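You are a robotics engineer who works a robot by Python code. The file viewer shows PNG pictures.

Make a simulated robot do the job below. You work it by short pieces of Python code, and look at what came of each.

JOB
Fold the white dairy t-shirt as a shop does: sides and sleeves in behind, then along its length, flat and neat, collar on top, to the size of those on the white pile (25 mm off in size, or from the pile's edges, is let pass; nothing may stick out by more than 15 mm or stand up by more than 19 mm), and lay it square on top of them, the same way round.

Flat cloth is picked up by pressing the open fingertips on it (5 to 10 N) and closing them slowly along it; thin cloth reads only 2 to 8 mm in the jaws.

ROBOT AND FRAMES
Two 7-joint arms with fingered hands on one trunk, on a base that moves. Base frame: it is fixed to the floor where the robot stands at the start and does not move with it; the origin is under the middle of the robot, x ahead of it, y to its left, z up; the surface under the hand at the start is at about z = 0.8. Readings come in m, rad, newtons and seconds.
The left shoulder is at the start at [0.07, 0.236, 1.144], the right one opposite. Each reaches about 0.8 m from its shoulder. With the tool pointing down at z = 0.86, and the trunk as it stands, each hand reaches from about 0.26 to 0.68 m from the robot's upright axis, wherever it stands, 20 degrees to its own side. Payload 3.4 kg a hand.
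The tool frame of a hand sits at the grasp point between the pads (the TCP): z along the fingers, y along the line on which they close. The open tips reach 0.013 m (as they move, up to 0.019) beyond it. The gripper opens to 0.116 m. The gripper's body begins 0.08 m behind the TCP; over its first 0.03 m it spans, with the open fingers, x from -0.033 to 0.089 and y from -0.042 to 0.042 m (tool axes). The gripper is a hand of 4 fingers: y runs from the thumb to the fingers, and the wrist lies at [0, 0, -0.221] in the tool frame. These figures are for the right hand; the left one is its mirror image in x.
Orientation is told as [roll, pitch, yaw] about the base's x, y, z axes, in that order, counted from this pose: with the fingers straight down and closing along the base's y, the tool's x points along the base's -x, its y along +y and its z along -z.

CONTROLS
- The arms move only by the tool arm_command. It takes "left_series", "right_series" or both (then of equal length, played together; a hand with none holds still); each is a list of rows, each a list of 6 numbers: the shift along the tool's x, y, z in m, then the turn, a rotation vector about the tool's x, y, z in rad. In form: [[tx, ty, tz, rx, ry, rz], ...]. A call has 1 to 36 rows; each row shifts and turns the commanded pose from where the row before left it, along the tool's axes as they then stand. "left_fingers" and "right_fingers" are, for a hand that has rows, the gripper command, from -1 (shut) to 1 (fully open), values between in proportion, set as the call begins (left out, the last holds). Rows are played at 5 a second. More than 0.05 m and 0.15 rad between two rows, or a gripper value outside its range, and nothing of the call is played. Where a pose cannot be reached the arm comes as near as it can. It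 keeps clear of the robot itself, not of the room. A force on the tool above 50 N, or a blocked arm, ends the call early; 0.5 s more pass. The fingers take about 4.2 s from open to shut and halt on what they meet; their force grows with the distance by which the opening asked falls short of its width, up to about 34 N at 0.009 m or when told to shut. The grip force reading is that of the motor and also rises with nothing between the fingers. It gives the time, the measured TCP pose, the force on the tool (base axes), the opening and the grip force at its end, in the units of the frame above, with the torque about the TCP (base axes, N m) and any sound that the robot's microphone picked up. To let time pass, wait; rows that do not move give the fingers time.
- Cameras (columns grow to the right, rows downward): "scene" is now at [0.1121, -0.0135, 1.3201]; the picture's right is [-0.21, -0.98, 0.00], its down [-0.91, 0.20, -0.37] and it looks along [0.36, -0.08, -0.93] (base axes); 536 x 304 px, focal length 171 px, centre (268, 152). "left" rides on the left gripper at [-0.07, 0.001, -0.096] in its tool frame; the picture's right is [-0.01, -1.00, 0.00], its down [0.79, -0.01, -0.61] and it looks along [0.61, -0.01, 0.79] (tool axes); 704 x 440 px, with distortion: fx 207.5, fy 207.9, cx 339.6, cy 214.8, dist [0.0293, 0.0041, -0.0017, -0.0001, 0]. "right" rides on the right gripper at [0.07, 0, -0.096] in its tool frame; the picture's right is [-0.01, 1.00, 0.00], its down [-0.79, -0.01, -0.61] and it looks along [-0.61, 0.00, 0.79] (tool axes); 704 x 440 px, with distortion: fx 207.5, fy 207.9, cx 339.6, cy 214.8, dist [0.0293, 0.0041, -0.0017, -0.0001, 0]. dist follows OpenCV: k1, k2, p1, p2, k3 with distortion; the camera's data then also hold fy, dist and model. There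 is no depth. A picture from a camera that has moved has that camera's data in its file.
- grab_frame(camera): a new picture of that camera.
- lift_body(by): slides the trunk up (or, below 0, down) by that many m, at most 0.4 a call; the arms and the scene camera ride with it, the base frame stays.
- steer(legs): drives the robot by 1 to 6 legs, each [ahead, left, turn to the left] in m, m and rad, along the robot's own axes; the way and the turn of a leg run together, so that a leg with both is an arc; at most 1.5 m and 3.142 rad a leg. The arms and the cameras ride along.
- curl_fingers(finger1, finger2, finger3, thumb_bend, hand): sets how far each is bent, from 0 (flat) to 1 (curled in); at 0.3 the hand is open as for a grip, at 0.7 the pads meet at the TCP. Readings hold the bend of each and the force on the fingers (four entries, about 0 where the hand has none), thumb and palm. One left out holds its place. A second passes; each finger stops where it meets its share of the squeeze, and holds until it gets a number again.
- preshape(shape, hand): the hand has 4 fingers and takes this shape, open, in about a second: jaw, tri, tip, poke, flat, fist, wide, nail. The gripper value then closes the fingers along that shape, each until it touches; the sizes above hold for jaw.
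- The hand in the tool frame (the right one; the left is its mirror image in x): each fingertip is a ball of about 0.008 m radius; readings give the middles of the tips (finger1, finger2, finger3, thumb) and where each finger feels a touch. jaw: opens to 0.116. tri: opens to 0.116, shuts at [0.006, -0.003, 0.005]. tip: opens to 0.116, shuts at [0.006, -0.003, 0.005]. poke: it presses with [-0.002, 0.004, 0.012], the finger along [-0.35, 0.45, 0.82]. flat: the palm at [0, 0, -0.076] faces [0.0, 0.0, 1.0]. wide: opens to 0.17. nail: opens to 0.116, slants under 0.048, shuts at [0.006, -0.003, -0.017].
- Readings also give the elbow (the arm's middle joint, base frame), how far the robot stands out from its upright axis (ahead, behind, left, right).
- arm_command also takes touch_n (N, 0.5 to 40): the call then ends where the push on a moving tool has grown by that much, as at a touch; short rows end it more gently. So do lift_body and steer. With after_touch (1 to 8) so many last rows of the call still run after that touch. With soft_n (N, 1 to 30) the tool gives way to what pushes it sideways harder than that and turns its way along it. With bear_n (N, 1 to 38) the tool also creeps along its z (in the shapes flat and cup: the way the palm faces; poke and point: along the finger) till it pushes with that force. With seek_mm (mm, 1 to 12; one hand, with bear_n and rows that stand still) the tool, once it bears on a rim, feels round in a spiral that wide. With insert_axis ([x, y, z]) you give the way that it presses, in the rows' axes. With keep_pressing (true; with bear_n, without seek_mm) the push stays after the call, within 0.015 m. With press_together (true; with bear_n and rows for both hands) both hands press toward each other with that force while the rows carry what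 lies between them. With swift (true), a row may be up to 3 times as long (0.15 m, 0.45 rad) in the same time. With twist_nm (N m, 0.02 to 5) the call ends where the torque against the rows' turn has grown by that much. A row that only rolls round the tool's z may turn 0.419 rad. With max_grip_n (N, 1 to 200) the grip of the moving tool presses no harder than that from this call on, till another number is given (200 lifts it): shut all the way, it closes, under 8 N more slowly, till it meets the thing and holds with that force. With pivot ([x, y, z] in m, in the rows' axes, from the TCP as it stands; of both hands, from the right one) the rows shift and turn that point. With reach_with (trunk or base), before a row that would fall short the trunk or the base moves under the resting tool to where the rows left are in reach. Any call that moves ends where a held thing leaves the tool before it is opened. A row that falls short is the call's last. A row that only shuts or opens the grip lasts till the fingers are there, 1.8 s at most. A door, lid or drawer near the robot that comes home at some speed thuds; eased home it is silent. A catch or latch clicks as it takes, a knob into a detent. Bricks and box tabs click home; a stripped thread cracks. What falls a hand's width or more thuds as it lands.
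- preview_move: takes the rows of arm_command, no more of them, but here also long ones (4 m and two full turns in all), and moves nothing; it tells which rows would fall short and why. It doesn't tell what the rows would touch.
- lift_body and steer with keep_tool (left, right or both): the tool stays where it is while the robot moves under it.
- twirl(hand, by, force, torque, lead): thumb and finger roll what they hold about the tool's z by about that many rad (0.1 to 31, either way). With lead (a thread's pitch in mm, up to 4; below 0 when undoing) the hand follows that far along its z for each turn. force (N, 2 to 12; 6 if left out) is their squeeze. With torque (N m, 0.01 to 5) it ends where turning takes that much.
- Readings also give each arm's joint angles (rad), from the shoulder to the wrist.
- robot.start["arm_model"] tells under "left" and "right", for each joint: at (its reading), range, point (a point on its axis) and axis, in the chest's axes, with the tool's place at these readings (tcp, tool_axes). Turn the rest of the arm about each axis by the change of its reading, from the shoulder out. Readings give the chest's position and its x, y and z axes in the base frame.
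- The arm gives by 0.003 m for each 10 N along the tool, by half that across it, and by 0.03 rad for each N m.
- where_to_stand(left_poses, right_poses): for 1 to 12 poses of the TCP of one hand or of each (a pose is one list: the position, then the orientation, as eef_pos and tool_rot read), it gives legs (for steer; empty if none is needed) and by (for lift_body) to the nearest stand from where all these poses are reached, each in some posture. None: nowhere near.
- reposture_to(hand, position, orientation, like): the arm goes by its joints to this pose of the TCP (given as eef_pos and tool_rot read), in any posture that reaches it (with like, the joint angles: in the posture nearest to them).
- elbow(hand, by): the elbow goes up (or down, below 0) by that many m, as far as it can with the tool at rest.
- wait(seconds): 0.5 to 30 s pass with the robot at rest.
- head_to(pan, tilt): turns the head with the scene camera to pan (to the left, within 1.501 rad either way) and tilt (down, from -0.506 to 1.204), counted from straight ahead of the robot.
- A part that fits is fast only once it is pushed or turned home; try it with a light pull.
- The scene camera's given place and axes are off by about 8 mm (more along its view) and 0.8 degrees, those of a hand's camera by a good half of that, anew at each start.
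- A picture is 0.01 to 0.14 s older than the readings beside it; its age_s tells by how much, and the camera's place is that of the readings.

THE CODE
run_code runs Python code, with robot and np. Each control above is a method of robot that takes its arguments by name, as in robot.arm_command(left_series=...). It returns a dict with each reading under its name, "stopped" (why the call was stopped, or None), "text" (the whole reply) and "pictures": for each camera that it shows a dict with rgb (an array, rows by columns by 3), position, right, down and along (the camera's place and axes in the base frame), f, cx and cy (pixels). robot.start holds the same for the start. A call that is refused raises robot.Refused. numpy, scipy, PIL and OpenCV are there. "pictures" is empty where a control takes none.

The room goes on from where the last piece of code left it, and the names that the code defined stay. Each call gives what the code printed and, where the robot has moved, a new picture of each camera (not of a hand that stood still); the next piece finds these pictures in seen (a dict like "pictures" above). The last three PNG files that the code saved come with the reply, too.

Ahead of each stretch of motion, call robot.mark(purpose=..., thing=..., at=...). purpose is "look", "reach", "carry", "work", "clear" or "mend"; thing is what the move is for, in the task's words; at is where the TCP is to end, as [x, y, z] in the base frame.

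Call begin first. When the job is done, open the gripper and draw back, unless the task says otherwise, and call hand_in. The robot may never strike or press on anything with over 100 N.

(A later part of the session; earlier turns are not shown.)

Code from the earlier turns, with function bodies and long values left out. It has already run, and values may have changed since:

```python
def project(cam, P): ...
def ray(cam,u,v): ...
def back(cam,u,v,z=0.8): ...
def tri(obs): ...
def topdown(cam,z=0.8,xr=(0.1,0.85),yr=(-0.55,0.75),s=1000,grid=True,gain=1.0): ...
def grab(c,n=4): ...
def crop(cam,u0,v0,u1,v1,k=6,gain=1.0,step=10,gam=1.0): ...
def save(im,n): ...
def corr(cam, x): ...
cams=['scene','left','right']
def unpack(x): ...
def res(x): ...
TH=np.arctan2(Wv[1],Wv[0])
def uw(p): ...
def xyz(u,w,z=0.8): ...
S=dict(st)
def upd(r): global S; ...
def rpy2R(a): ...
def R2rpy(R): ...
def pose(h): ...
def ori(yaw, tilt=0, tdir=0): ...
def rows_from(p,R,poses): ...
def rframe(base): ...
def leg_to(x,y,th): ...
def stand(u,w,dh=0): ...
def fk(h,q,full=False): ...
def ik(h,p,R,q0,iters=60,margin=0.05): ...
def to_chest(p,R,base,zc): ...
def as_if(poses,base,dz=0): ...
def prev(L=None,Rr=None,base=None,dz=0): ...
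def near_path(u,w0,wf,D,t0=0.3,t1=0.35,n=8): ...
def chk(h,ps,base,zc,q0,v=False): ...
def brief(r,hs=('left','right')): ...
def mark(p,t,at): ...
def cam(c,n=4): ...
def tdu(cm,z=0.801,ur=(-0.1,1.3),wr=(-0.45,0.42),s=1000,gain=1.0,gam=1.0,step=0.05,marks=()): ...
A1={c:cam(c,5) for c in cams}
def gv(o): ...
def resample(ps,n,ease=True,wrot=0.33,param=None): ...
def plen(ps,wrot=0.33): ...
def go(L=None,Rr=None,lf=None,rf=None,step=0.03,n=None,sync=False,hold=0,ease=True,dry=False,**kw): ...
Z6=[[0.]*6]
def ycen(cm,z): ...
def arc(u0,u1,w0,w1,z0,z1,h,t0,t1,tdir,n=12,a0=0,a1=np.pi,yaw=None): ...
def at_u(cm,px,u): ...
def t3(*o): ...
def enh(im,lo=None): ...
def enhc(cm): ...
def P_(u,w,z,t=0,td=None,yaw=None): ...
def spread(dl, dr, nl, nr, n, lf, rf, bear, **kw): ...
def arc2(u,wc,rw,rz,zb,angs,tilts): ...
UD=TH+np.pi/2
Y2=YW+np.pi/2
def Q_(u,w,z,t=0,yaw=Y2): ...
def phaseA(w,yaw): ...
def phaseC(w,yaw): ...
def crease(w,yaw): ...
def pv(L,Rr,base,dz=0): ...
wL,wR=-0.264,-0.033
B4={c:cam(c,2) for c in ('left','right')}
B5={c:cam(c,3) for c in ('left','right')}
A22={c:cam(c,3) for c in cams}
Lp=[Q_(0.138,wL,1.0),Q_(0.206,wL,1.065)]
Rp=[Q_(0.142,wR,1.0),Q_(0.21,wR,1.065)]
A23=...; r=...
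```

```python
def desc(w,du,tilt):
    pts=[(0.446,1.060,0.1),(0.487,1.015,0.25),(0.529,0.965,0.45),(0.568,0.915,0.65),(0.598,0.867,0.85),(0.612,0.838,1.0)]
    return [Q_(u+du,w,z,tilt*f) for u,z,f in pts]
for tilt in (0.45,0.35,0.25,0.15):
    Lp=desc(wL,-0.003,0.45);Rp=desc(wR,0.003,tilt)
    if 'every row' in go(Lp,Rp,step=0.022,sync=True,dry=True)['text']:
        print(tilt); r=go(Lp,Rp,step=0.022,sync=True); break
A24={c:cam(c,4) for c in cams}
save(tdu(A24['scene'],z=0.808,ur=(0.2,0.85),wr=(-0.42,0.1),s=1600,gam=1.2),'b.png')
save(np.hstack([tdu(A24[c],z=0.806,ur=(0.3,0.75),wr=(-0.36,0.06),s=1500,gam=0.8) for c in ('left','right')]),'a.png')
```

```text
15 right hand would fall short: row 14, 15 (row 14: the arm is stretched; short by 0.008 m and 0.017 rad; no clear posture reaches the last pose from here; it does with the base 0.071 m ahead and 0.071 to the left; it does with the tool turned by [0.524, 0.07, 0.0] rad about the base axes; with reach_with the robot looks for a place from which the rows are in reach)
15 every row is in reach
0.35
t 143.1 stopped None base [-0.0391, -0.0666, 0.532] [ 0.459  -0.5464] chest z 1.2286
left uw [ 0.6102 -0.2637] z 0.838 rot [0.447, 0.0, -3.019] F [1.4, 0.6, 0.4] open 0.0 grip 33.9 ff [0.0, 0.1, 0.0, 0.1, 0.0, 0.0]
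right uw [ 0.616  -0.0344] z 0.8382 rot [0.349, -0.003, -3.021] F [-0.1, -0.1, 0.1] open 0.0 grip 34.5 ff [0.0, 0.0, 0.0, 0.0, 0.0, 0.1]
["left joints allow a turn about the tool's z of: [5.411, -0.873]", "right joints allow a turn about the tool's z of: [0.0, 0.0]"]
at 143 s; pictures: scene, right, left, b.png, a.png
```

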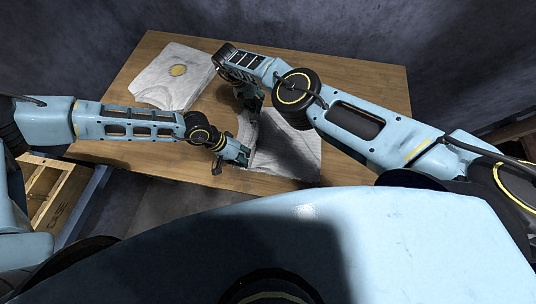

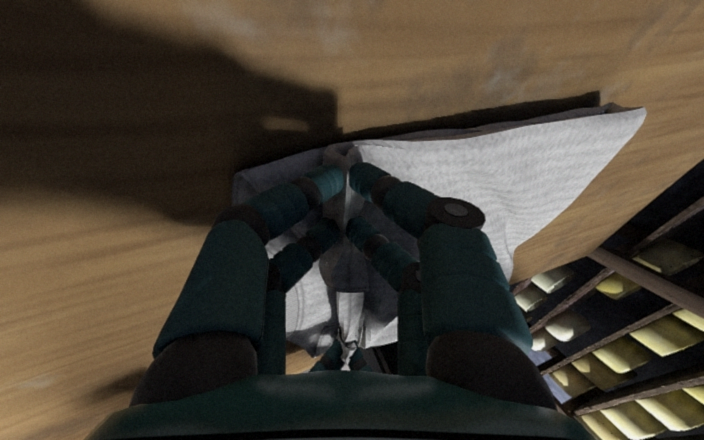

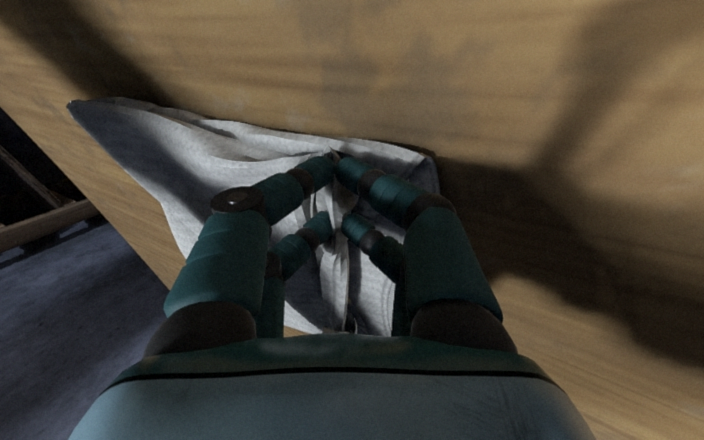

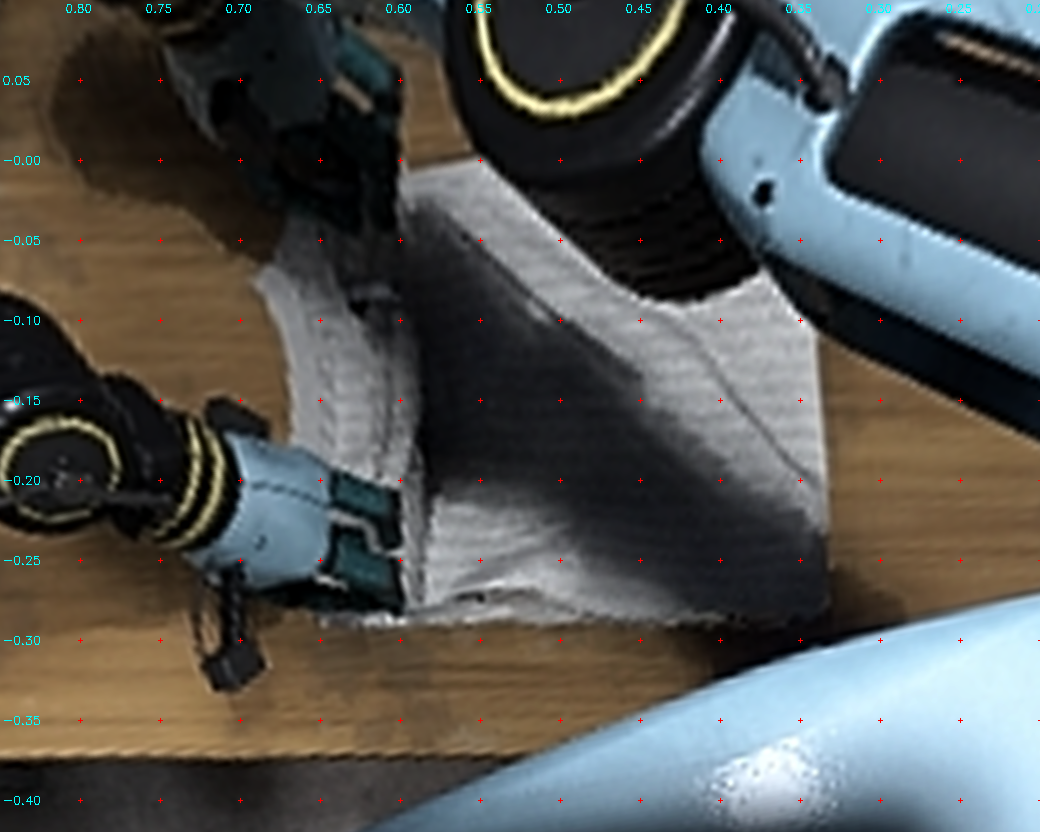

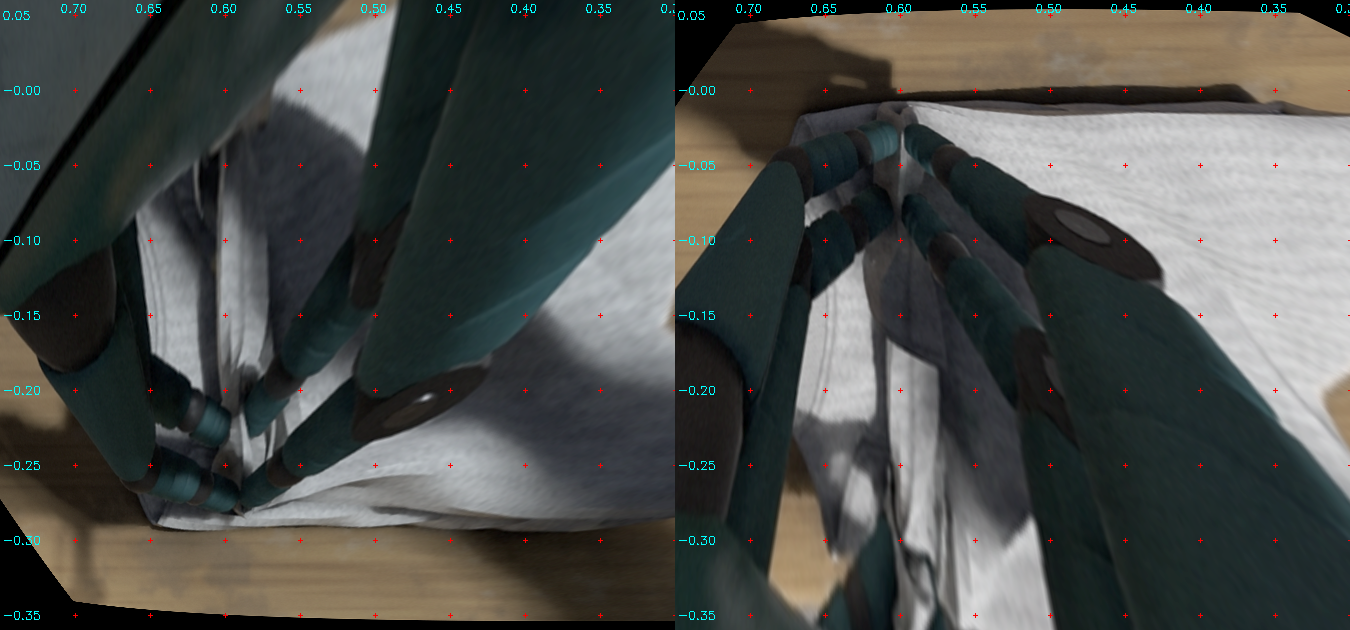

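```python
mark('clear','hem of the white dairy t-shirt',xyz(0.5,wR,0.90))
r=go([Q_(0.617,wL,0.839,0.33)],[Q_(0.622,wR,0.839,0.27)],lf=gv(0.10),rf=gv(0.10),n=3)
Lp=[Q_(0.635,wL,0.855,0.1),Q_(0.62,wL,0.895),Q_(0.505,wL+0.003,0.90)];Rp=[Q_(0.64,wR,0.855,0.08),Q_(0.62,wR,0.895),Q_(0.505,wR-0.003,0.90)]
if 'every row' in go(Lp,Rp,step=0.022,sync=True,dry=True)['text']: r=go(Lp,Rp,step=0.022,sync=True)
A25={c:cam(c,4) for c in cams}
save(tdu(A25['scene'],z=0.808,ur=(0.2,0.85),wr=(-0.42,0.1),s=1600,gam=1.2),'b.png')
save(np.hstack([tdu(A25[c],z=0.808,ur=(0.28,0.73),wr=(-0.36,0.06),s=1500,gam=0.8) for c in ('left','right')]),'a.png')
```

```text
t 145.4 stopped None base [-0.0391, -0.0665, 0.532] [ 0.4591 -0.5464] chest z 1.2286
left uw [ 0.6172 -0.2646] z 0.8387 rot [0.335, -0.002, -3.021] F [1.0, 0.4, 0.3] open 0.1006 grip 0.1 ff [0.0, 0.0, 0.0, 0.0, 0.1, 0.1]
right uw [ 0.6225 -0.0317] z 0.8385 rot [0.274, 0.002, -3.021] F [0.1, 0.2, 0.3] open 0.0987 grip 0.0 ff [0.0, 0.0, 0.0, 0.0, 0.0, 0.0]
["left joints allow a turn about the tool's z of: [5.585, -0.349]", "right joints allow a turn about the tool's z of: [3.316, -2.443]"]
11 every row is in reach
t 149.0 stopped None base [-0.0391, -0.0666, 0.532] [ 0.459  -0.5464] chest z 1.2284
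left uw [ 0.504  -0.2604] z 0.9 rot [-0.002, 0.003, -3.025] F [0.4, -0.4, 0.4] open 0.1006 grip 0.1 ff [0.0, 0.0, 0.0, 0.0, 0.0, 0.0]
right uw [ 0.5041 -0.0359] z 0.9002 rot [-0.003, 0.0, -3.019] F [-0.4, -0.3, 0.5] open 0.0987 grip 0.1 ff [0.0, 0.1, 0.0, 0.0, 0.0, 0.0]
["left joints allow a turn about the tool's z of: [5.934, 0.0]", "right joints allow a turn about the tool's z of: [3.142, -2.793]"]
at 149 s; pictures: scene, right, left, b.png, a.png
```

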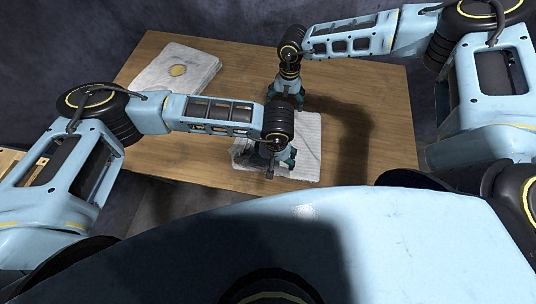

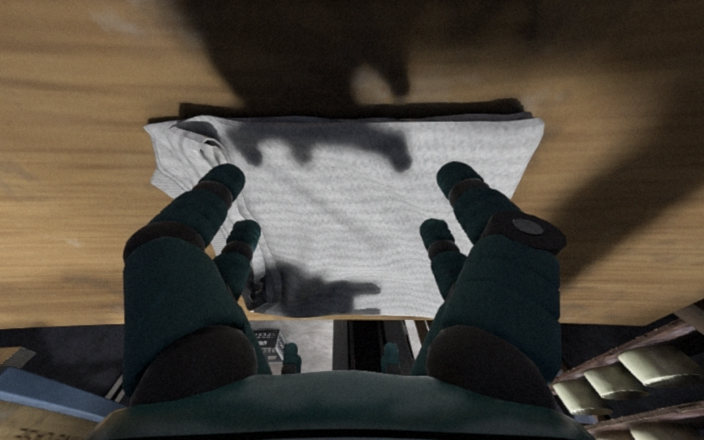

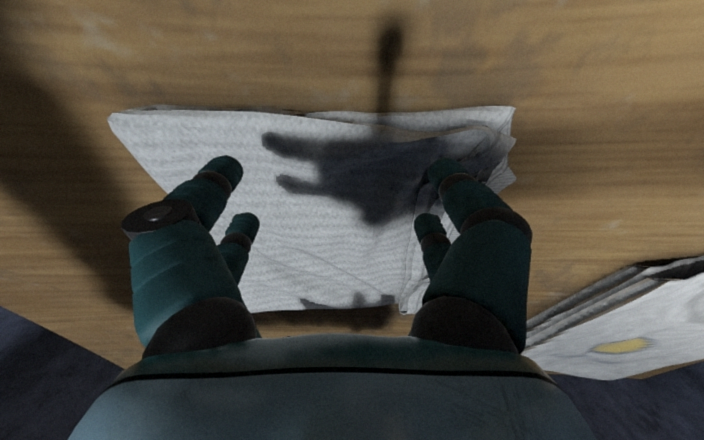

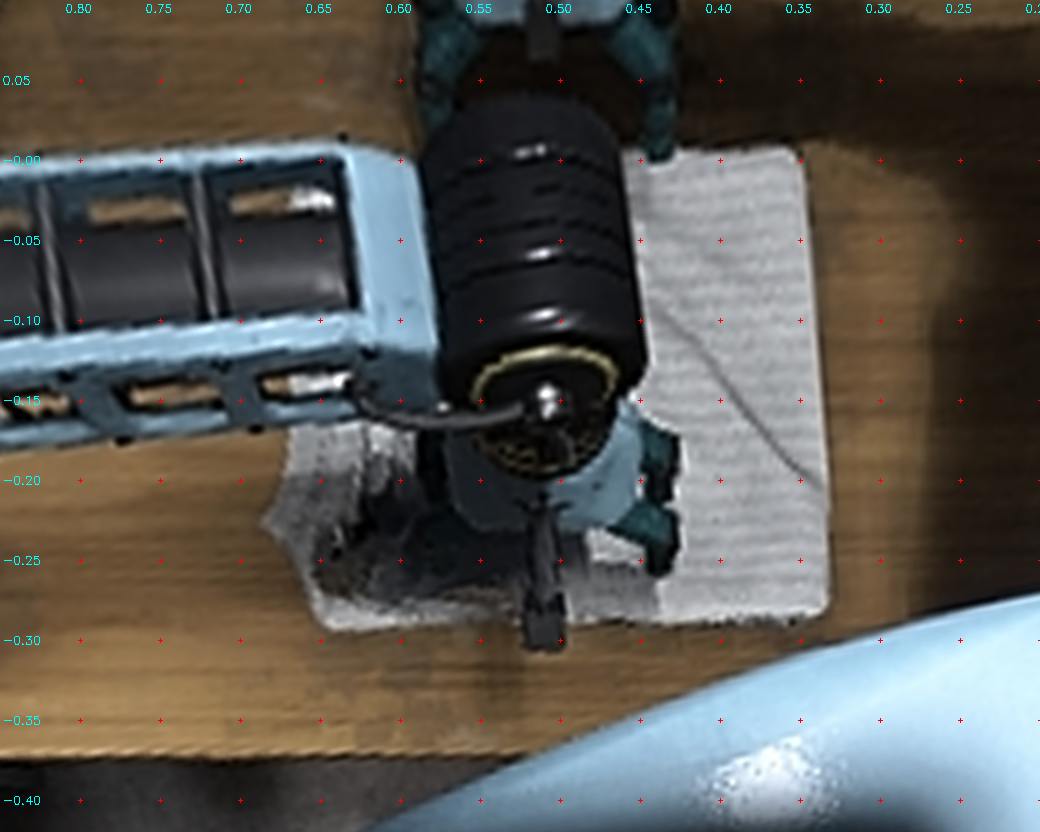

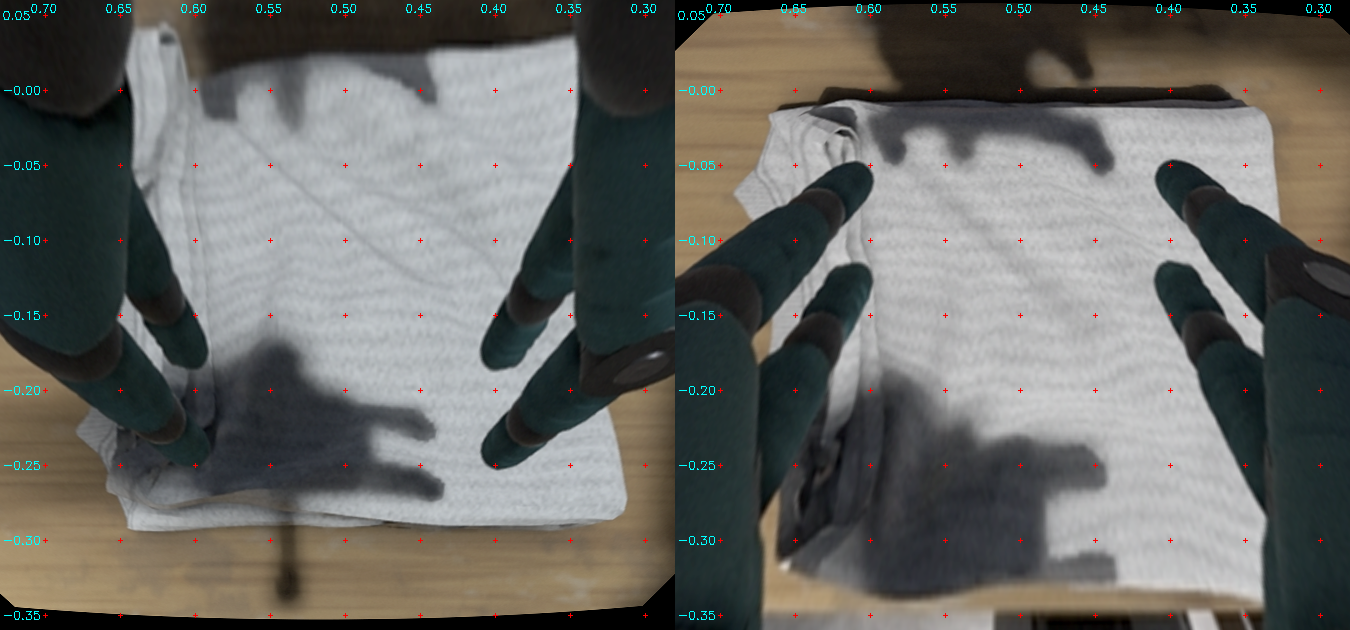

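```python
A25['left']=cam('left',8);A25['right']=cam('right',8)
save(np.hstack([crop(A25['left'],385,90,530,330,4,step=20,gam=0.6),crop(A25['right'],135,90,300,330,4,step=20,gam=0.7)]),'a.png')
save(np.vstack([crop(A25['left'],95,90,530,140,3,step=20,gam=0.7),crop(A25['right'],130,90,565,140,3,step=20,gam=0.7)]),'b.png')
```

```text
at 149 s; pictures: a.png, b.png
```

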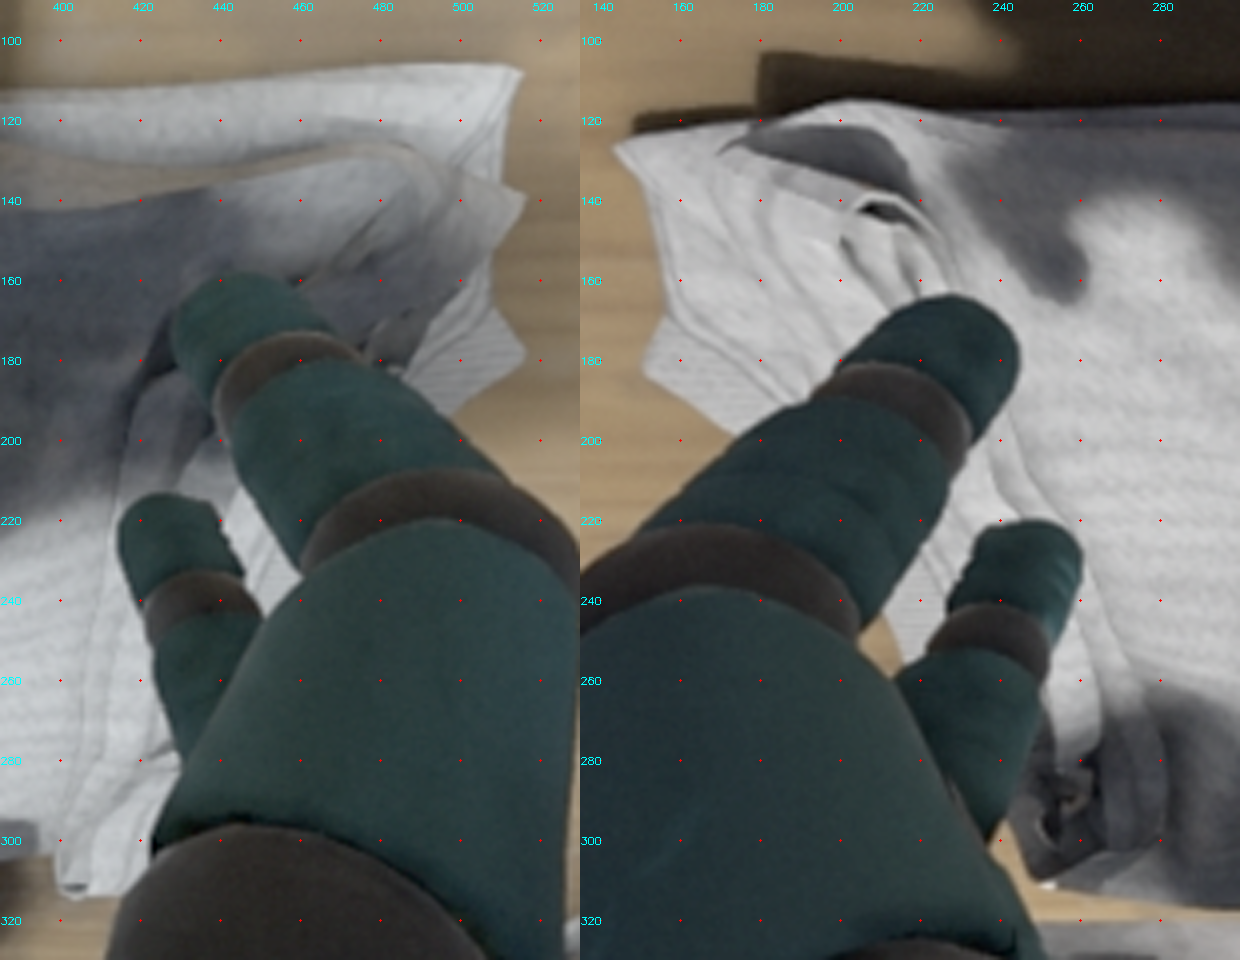

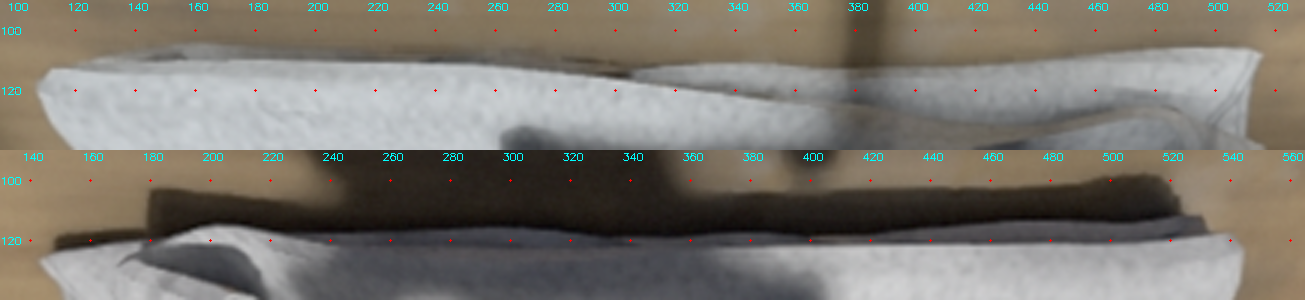

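```python
wL,wR=-0.256,-0.037; UP=0.537
def pinpose(w,o,zp,up=UP,dh=0.0045):
    s=(o+0.016)/2; th=np.arcsin(dh/(2*s))+0.15*s
    R=ori(Y2,-th,UD+np.pi); return (xyz(up,w,zp)-R@np.array([0,s,0.005]),R)
def pinz(h,o):
    p,R=pose(h); return (p+R@np.array([0,(o+0.016)/2,0.005]))[2]
mark('work','smooth the hem of the folded white dairy t-shirt',xyz(0.60,wR,0.823))
Lp=[pinpose(wL,0.012,0.875),pinpose(wL,0.012,0.82)];Rp=[pinpose(wR,0.012,0.875),pinpose(wR,0.012,0.82)]
go(Lp,Rp,n=17,sync=True,dry=True)
prev([pinpose(wL,0.116,0.815)],[pinpose(wR,0.116,0.815)])
r=go([pinpose(wL,0.012,0.862)],[pinpose(wR,0.012,0.862)],lf=gv(0.012),rf=gv(0.012),n=12)
r=go(Lp[1:],Rp[1:],n=5)
r=robot.arm_command(left_series=Z6*6,right_series=Z6*6,bear_n=10,keep_pressing=True); brief(r)
B7={c:cam(c,3) for c in ('left','right')}
save(np.hstack([crop(B7['left'],280,80,540,340,3,step=20,gam=0.5),crop(B7['right'],160,80,380,340,3,step=20,gam=0.5)]),'a.png')
print(pinz('left',0.012),pinz('right',0.012))
```

```text
17 every row is in reach
every row is in reach
t 151.7 stopped None base [-0.0391, -0.0665, 0.532] [ 0.4591 -0.5464] chest z 1.2284
left uw [ 0.5506 -0.2567] z 0.8694 rot [-0.164, -0.002, -3.019] F [0.3, -1.2, 0.5] open 0.0109 grip 0.0 ff [0.0, 0.1, 0.1, 0.0, 0.0, 0.0]
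right uw [ 0.5501 -0.037 ] z 0.8688 rot [-0.162, 0.002, -3.019] F [-0.5, -0.4, 0.8] open 0.0124 grip 0.1 ff [0.0, 0.0, 0.0, 0.1, 0.0, 0.0]
["left joints allow a turn about the tool's z of: [5.934, 0.0]", "right joints allow a turn about the tool's z of: [3.142, -2.793]"]
t 153.4 stopped None base [-0.0391, -0.0666, 0.532] [ 0.459  -0.5464] chest z 1.2284
left uw [ 0.5496 -0.2565] z 0.8277 rot [-0.166, -0.002, -3.019] F [0.1, -1.4, 1.9] open 0.0111 grip 0.0 ff [0.0, 0.1, 0.0, 0.0, 0.0, 0.1]
right uw [ 0.5503 -0.0365] z 0.8278 rot [-0.162, 0.003, -3.019] F [-0.7, -0.8, 2.1] open 0.0124 grip 0.0 ff [0.1, 0.1, 0.0, 0.0, 0.0, 0.0]
["left joints allow a turn about the tool's z of: [5.934, -0.524]", "right joints allow a turn about the tool's z of: [3.142, -2.793]"]
t 155.3 stopped None base [-0.0391, -0.0666, 0.532] [ 0.459  -0.5464] chest z 1.2285
left uw [ 0.5497 -0.2566] z 0.8238 rot [-0.164, -0.003, -3.019] F [-0.6, -1.9, 7.4] open 0.0124 grip 0.0 ff [0.0, 0.0, 0.0, 0.0, 0.0, 0.0]
right uw [ 0.5507 -0.0363] z 0.8233 rot [-0.162, 0.005, -3.019] F [0.5, -1.6, 8.0] open 0.0126 grip 0.0 ff [0.1, 0.0, 0.0, 0.1, 0.1, 0.0]
0.8165814002821891 0.8161074637668375
at 156 s; pictures: scene, right, left, a.png
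```

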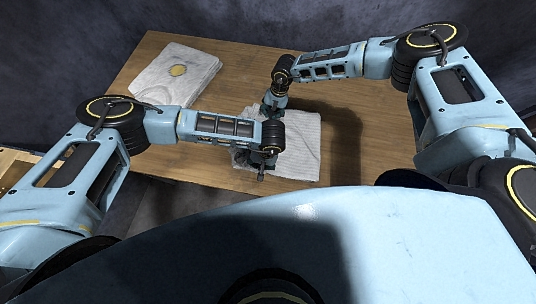

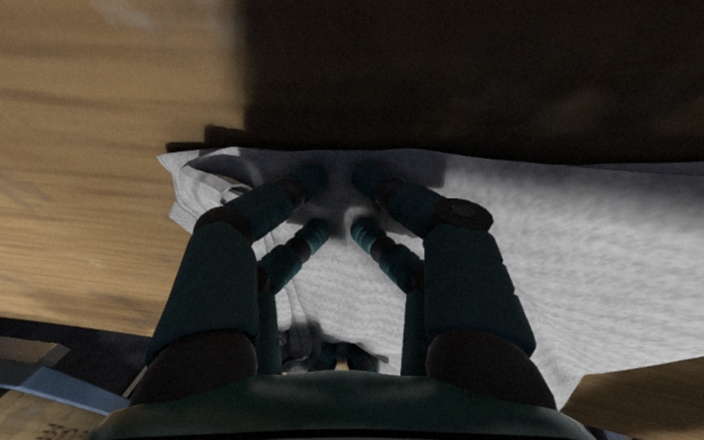

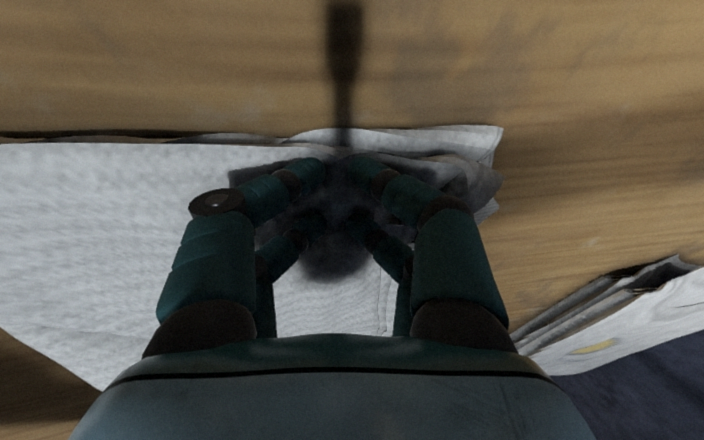

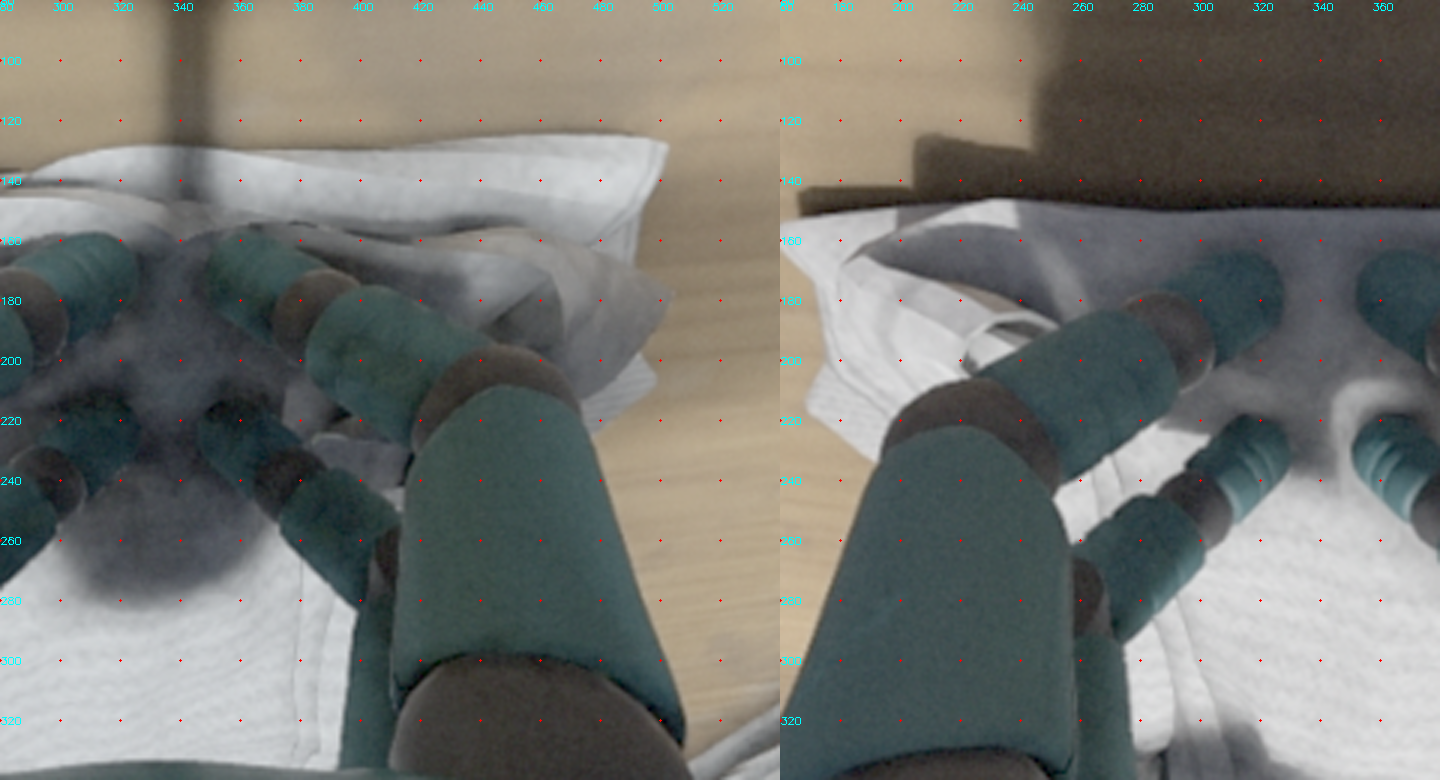

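```python
o=0.012; BB=[]
for o2 in (0.038,0.064,0.090,0.116):
    zl,zr=pinz('left',o),pinz('right',o)
    r=go([pinpose(wL,o2,zl)],[pinpose(wR,o2,zr)],lf=min(1,gv(o2)),rf=min(1,gv(o2)),n=3,ease=False,bear_n=10,keep_pressing=True)
    o=o2; BB.append(r['pictures'])
save(np.vstack([np.hstack([crop(B['left'],280,100,540,300,2,step=20,gam=0.5),crop(B['right'],140,100,400,300,2,step=20,gam=0.5)]) for B in BB]),'a.png')
```

```text
t 159.6 stopped None base [-0.0392, -0.0666, 0.532] [ 0.459  -0.5465] chest z 1.2283
left uw [ 0.5643 -0.2553] z 0.8219 rot [-0.079, 0.004, -3.019] F [-0.3, -2.2, 8.1] open 0.0412 grip 18.0 ff [0.0, 0.1, 0.1, 0.0, 0.0, 0.0]
right uw [ 0.5642 -0.0377] z 0.8217 rot [-0.091, -0.002, -3.019] F [-0.6, -0.7, 1.4] open 0.0256 grip 7.6 ff [0.0, 0.0, 0.1, 0.0, 0.0, 0.1]
["left joints allow a turn about the tool's z of: [5.934, -0.698]", "right joints allow a turn about the tool's z of: [3.142, -2.793]"]
t 160.9 stopped None base [-0.0392, -0.0665, 0.532] [ 0.4591 -0.5465] chest z 1.2285
left uw [ 0.5776 -0.2565] z 0.8215 rot [-0.063, 0.0, -3.018] F [0.1, 1.7, 7.5] open 0.0668 grip 5.7 ff [0.0, 0.1, 0.0, 0.0, 0.0, 0.0]
right uw [ 0.5771 -0.0373] z 0.8219 rot [-0.058, -0.005, -3.026] F [-0.3, -2.0, 7.7] open 0.0615 grip 11.1 ff [0.1, 0.0, 0.0, 0.0, 0.1, 0.0]
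["left joints allow a turn about the tool's z of: [5.934, -0.698]", "right joints allow a turn about the tool's z of: [3.142, -2.793]"]
t 162.3 stopped None base [-0.0391, -0.0665, 0.532] [ 0.4591 -0.5464] chest z 1.2283
left uw [ 0.5904 -0.2557] z 0.8207 rot [-0.047, 0.002, -3.025] F [0.2, 0.1, 5.0] open 0.0924 grip 0.1 ff [0.0, 0.0, 0.0, 0.1, 0.0, 0.0]
right uw [ 0.59   -0.0367] z 0.8205 rot [-0.047, 0.002, -3.019] F [-0.3, 0.5, 4.4] open 0.0932 grip 8.7 ff [0.0, 0.0, 0.1, 0.1, 0.0, 0.0]
["left joints allow a turn about the tool's z of: [5.934, -0.698]", "right joints allow a turn about the tool's z of: [3.142, -2.793]"]
t 163.6 stopped None base [-0.0391, -0.0666, 0.532] [ 0.459  -0.5464] chest z 1.2284
left uw [ 0.6011 -0.2563] z 0.8197 rot [-0.04, 0.0, -3.018] F [0.4, -2.8, 5.1] open 0.1159 grip 0.0 ff [0.0, 0.1, 0.1, 0.0, 0.1, 0.0]
right uw [ 0.6026 -0.0369] z 0.8206 rot [-0.045, 0.002, -3.019] F [-0.5, 0.7, 4.0] open 0.1159 grip 0.1 ff [0.0, 0.1, 0.0, 0.1, 0.1, 0.0]
["left joints allow a turn about the tool's z of: [5.934, -0.175]", "right joints allow a turn about the tool's z of: [3.142, -2.618]"]
Traceback (most recent call last):
  File "code58", line 7, in <module>
    save(np.vstack([np.hstack([crop(B['left'],280,100,540,300,2,step=20,gam=0.5),crop(B['right'],140,100,400,300,2,step=20,gam=0.5)]) for B in BB]),'a.png')
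                                    ~^^^^^^^^
KeyError: 'left'
at 164 s; pictures: scene, right, left
```

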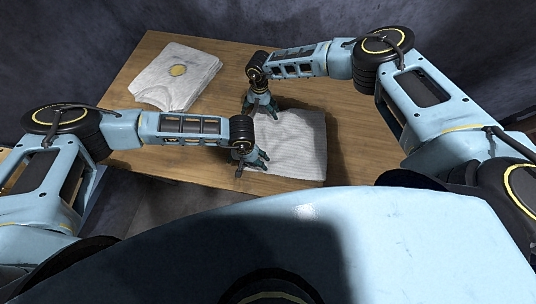

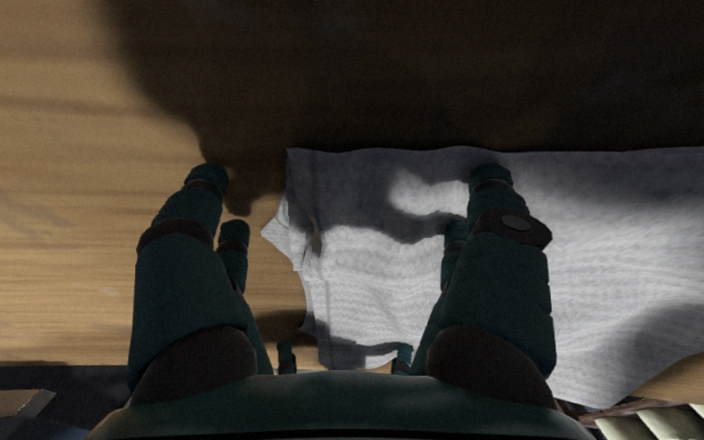

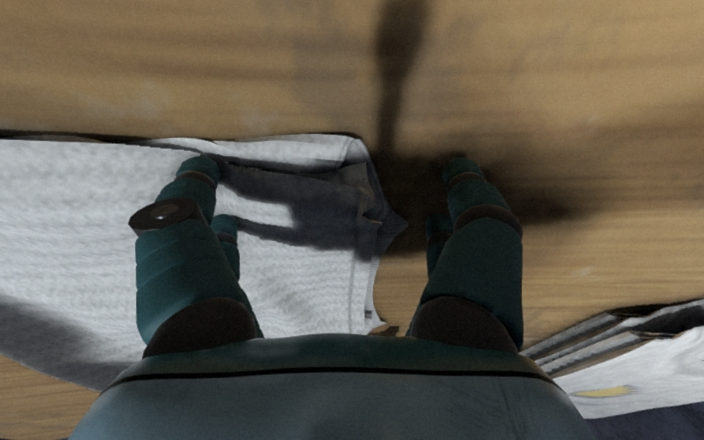

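```python
A26={c:cam(c,6) for c in cams}
save(tdu(A26['scene'],z=0.808,ur=(0.2,0.85),wr=(-0.42,0.1),s=1600,gam=1.0),'b.png')
save(np.hstack([tdu(A26[c],z=0.808,ur=(0.28,0.73),wr=(-0.36,0.06),s=1500,gam=0.6) for c in ('left','right')]),'a.png')
save(np.hstack([crop(A26['left'],290,120,430,340,4,step=20,gam=0.55),crop(A26['right'],245,135,385,355,4,step=20,gam=0.6)]),'c.png')
```

```text
at 164 s; pictures: b.png, a.png, c.png
```

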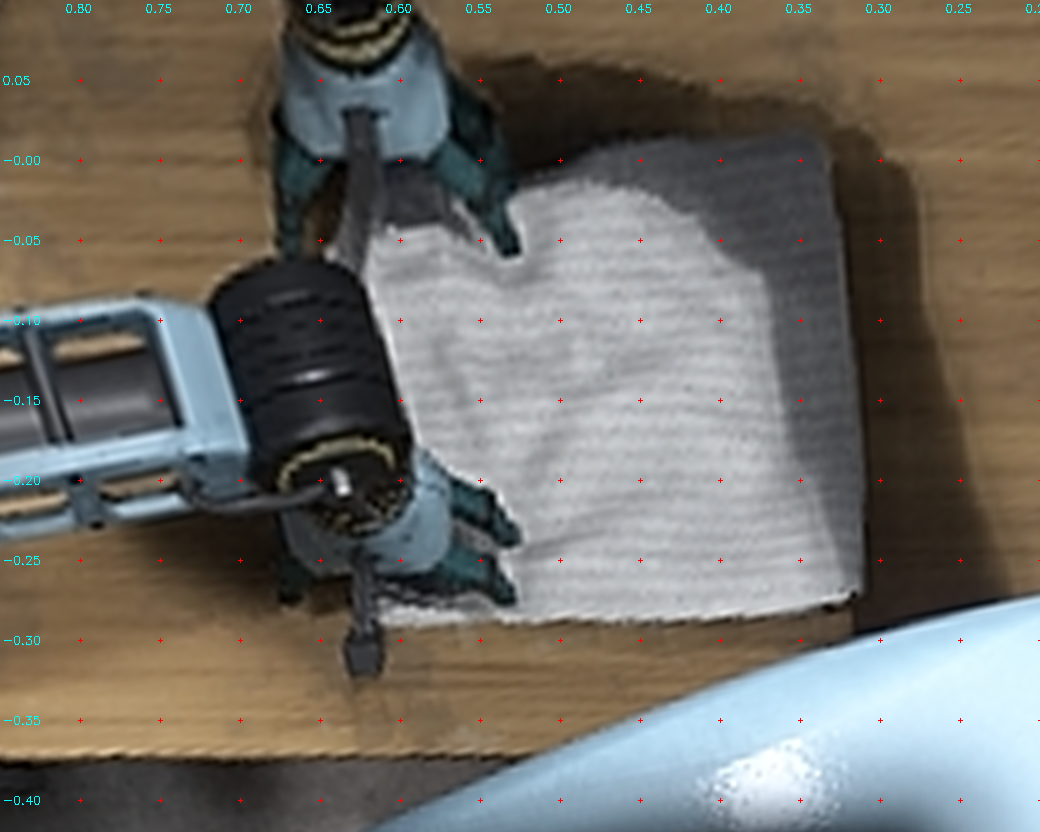

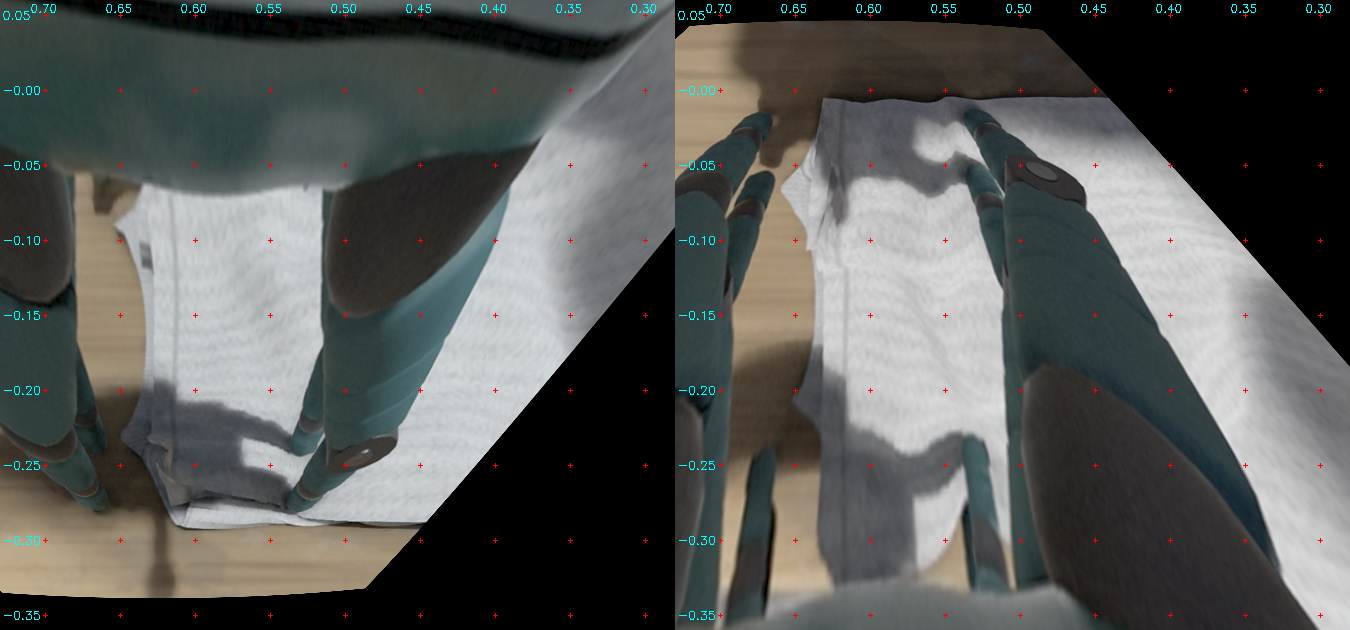

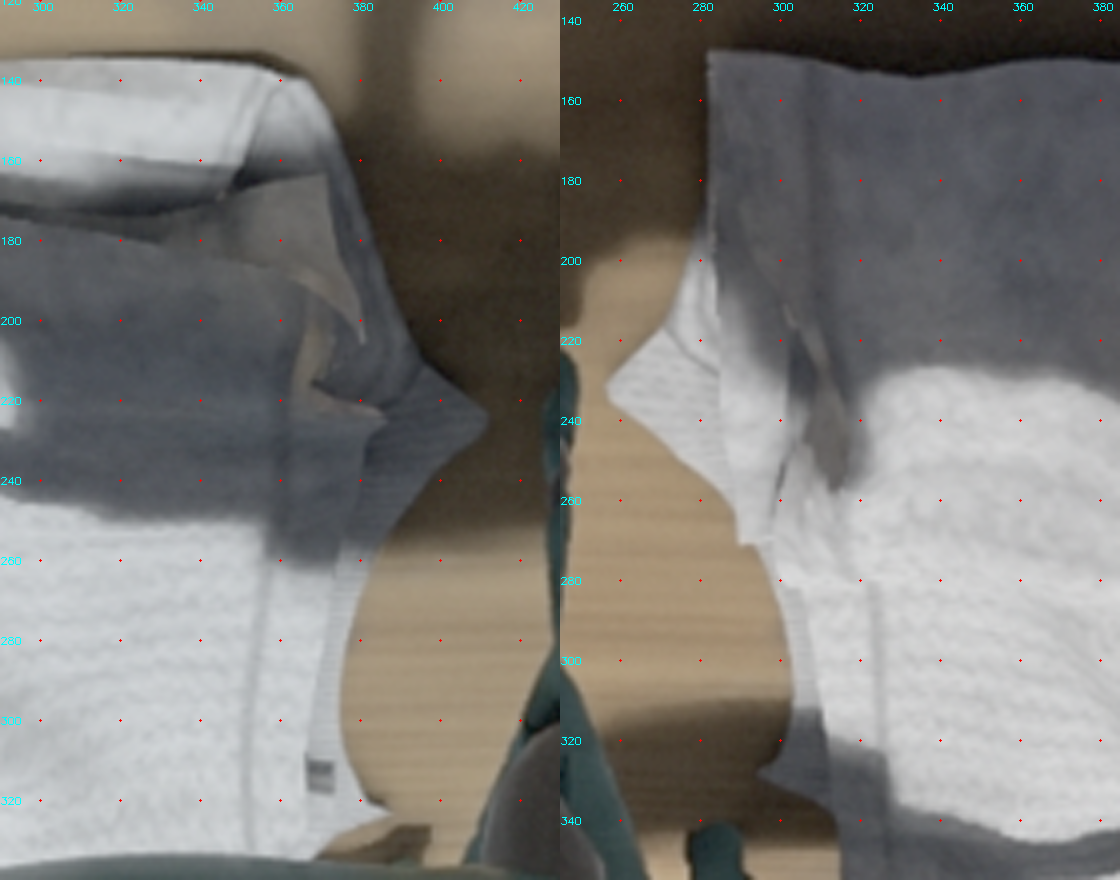

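```python
HS=0.112   # half distance between the hands
def pair(u,w,z,ang,t=0,hs=None):
    # ang: heading (base frame) of the direction the thumbs' side faces; t>0: fingers point back against it
    hs=HS if hs is None else hs
    c=xyz(u,w,z); l=np.array([-np.sin(ang),np.cos(ang),0]); R=ori(ang+np.pi/2,t,ang+np.pi)
    return (c+hs*l,R),(c-hs*l,R)
def split(prs): return [p[0] for p in prs],[p[1] for p in prs]
wc=-0.147
def liftpath(dh,ur,wr,fw=0.42,zt=1.215):
    hd=np.radians(dh); ue,we=ur+fw*np.sin(hd),wr+fw*np.cos(hd); ae=TH+hd-np.radians(6)
    prs=[pair(0.325,wc,0.89,UD),pair(0.325,wc,0.82,UD),pair(0.36,wc,0.92,UD),pair(0.42,wc,1.04,UD),pair(0.47,wc,1.14,UD)]
    for f in (0.33,0.66,1): prs.append(pair(0.47+(ue-0.47)*f,wc+(we-wc)*f,1.14+(zt-1.14)*min(1,2*f),UD+(ae-UD)*f))
    return prs
for dh,ur,wr in ((25,0.31,-0.57),(25,0.28,-0.56),(30,0.28,-0.56),(30,0.25,-0.55),(35,0.24,-0.54)):
    print(dh,ur,wr,pv(*split(liftpath(dh,ur,wr)),stand(ur,wr,np.radians(dh))))
print('left leg foot',uw(back(A1['scene'],130,216,0)),uw(back(A23['scene'],113,170,0)))
save(crop(A1['scene'],0,190,160,240,8,gam=0.5),'a.png')
```

```text
25 0.31 -0.57 OK
25 0.28 -0.56 OK
30 0.28 -0.56 OK
30 0.25 -0.55 OK
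35 0.24 -0.54 OK
left leg foot [ 1.2935 -0.3256] [ 1.8593 -0.31  ]
at 164 s; pictures: scene, a.png
```

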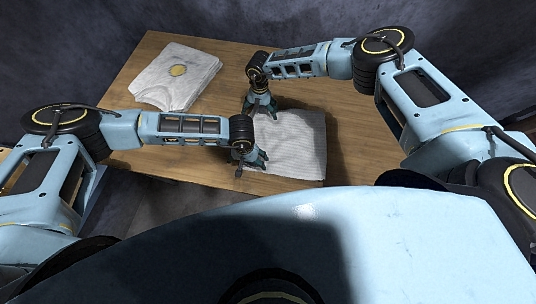

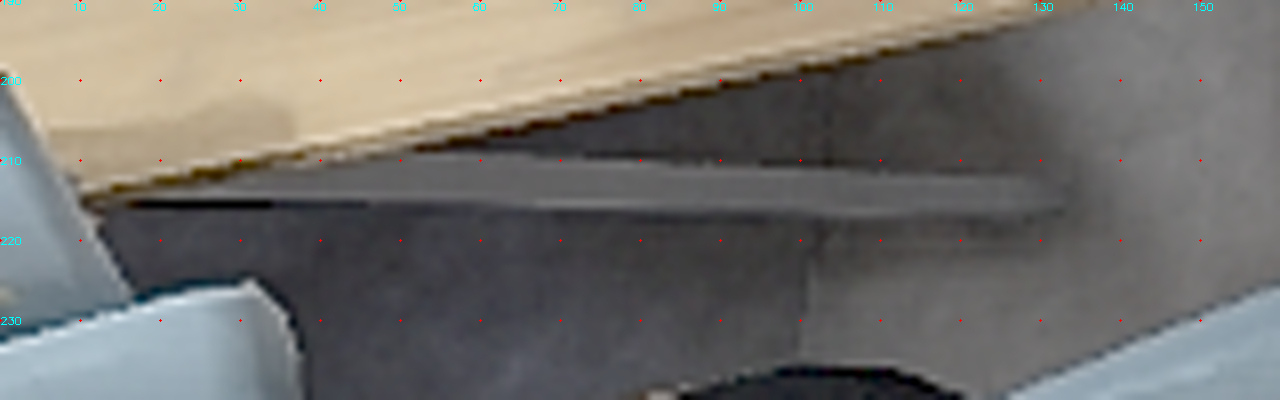

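```python
mark('reach','crease of the folded white dairy t-shirt',xyz(0.33,-0.037,0.89))
r=go([Q_(0.601,wL,0.85),Q_(0.57,wL,0.895)],[Q_(0.6026,wR,0.85),Q_(0.57,wR,0.895)],n=5,sync=True)
r=robot.steer(legs=[leg_to(*stand(0.29,-0.565,np.radians(25)))]); brief(r)
B8={c:cam(c,3) for c in cams}
Lp=[Q_(0.325,-0.257,0.895)];Rp=[Q_(0.34,-0.036,0.895)]
if 'every row' in go(Lp,Rp,n=8,dry=True)['text']: r=go(Lp,Rp,n=8,lf=gv(0.06),rf=gv(0.06))
A27={c:cam(c,5) for c in cams}
save(tdu(A27['scene'],z=0.808,ur=(0.2,0.85),wr=(-0.42,0.1),s=1600,gam=1.0),'b.png')
save(np.hstack([tdu(A27[c],z=0.808,ur=(0.25,0.70),wr=(-0.36,0.06),s=1500,gam=0.7) for c in ('left','right')]),'a.png')
save(np.vstack([crop(A27['left'],280,85,700,150,3,step=20,gam=0.6),crop(A27['right'],0,85,420,150,3,step=20,gam=0.6)]),'c.png')
```

```text
t 165.8 stopped None base [-0.0391, -0.0665, 0.532] [ 0.4591 -0.5464] chest z 1.2284
left uw [ 0.57   -0.2555] z 0.8907 rot [-0.014, 0.002, -3.016] F [0.7, -0.2, 0.0] open 0.1159 grip 0.1 ff [0.1, 0.1, 0.0, 0.1, 0.1, 0.1]
right uw [ 0.5693 -0.0369] z 0.8907 rot [-0.007, -0.003, -3.019] F [-0.3, 0.5, -0.1] open 0.1155 grip 0.1 ff [0.0, 0.0, 0.0, 0.0, 0.1, 0.0]
["left joints allow a turn about the tool's z of: [5.934, -0.175]", "right joints allow a turn about the tool's z of: [3.142, -2.793]"]
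t 168.1 stopped None base [-0.035, -0.2377, 0.548] [ 0.2886 -0.563 ] chest z 1.2284
left uw [ 0.4072 -0.2761] z 0.8903 rot [-0.012, 0.002, -2.995] F [0.6, -0.3, 0.3] open 0.1159 grip 0.0 ff [0.0, 0.1, 0.1, 0.1, 0.0, 0.1]
right uw [ 0.4112 -0.0576] z 0.8902 rot [-0.005, -0.005, -2.998] F [0.0, 0.2, 0.2] open 0.1155 grip 0.1 ff [0.0, 0.1, 0.1, 0.0, 0.0, 0.1]
8 every row is in reach
t 170.3 stopped None base [-0.0351, -0.2377, 0.548] [ 0.2886 -0.5631] chest z 1.2284
left uw [ 0.3243 -0.2571] z 0.8947 rot [-0.003, -0.003, -3.021] F [0.7, -0.1, 0.5] open 0.0592 grip 0.1 ff [0.1, 0.0, 0.0, 0.0, 0.0, 0.1]
right uw [ 0.3388 -0.0365] z 0.895 rot [-0.002, 0.002, -3.023] F [-0.4, -0.1, -0.1] open 0.0601 grip 0.1 ff [0.0, 0.1, 0.1, 0.1, 0.0, 0.0]
["left joints allow a turn about the tool's z of: [5.934, -0.349]", "right joints allow a turn about the tool's z of: [3.142, -2.618]"]
at 170 s; pictures: scene, right, left, b.png, a.png, c.png
```

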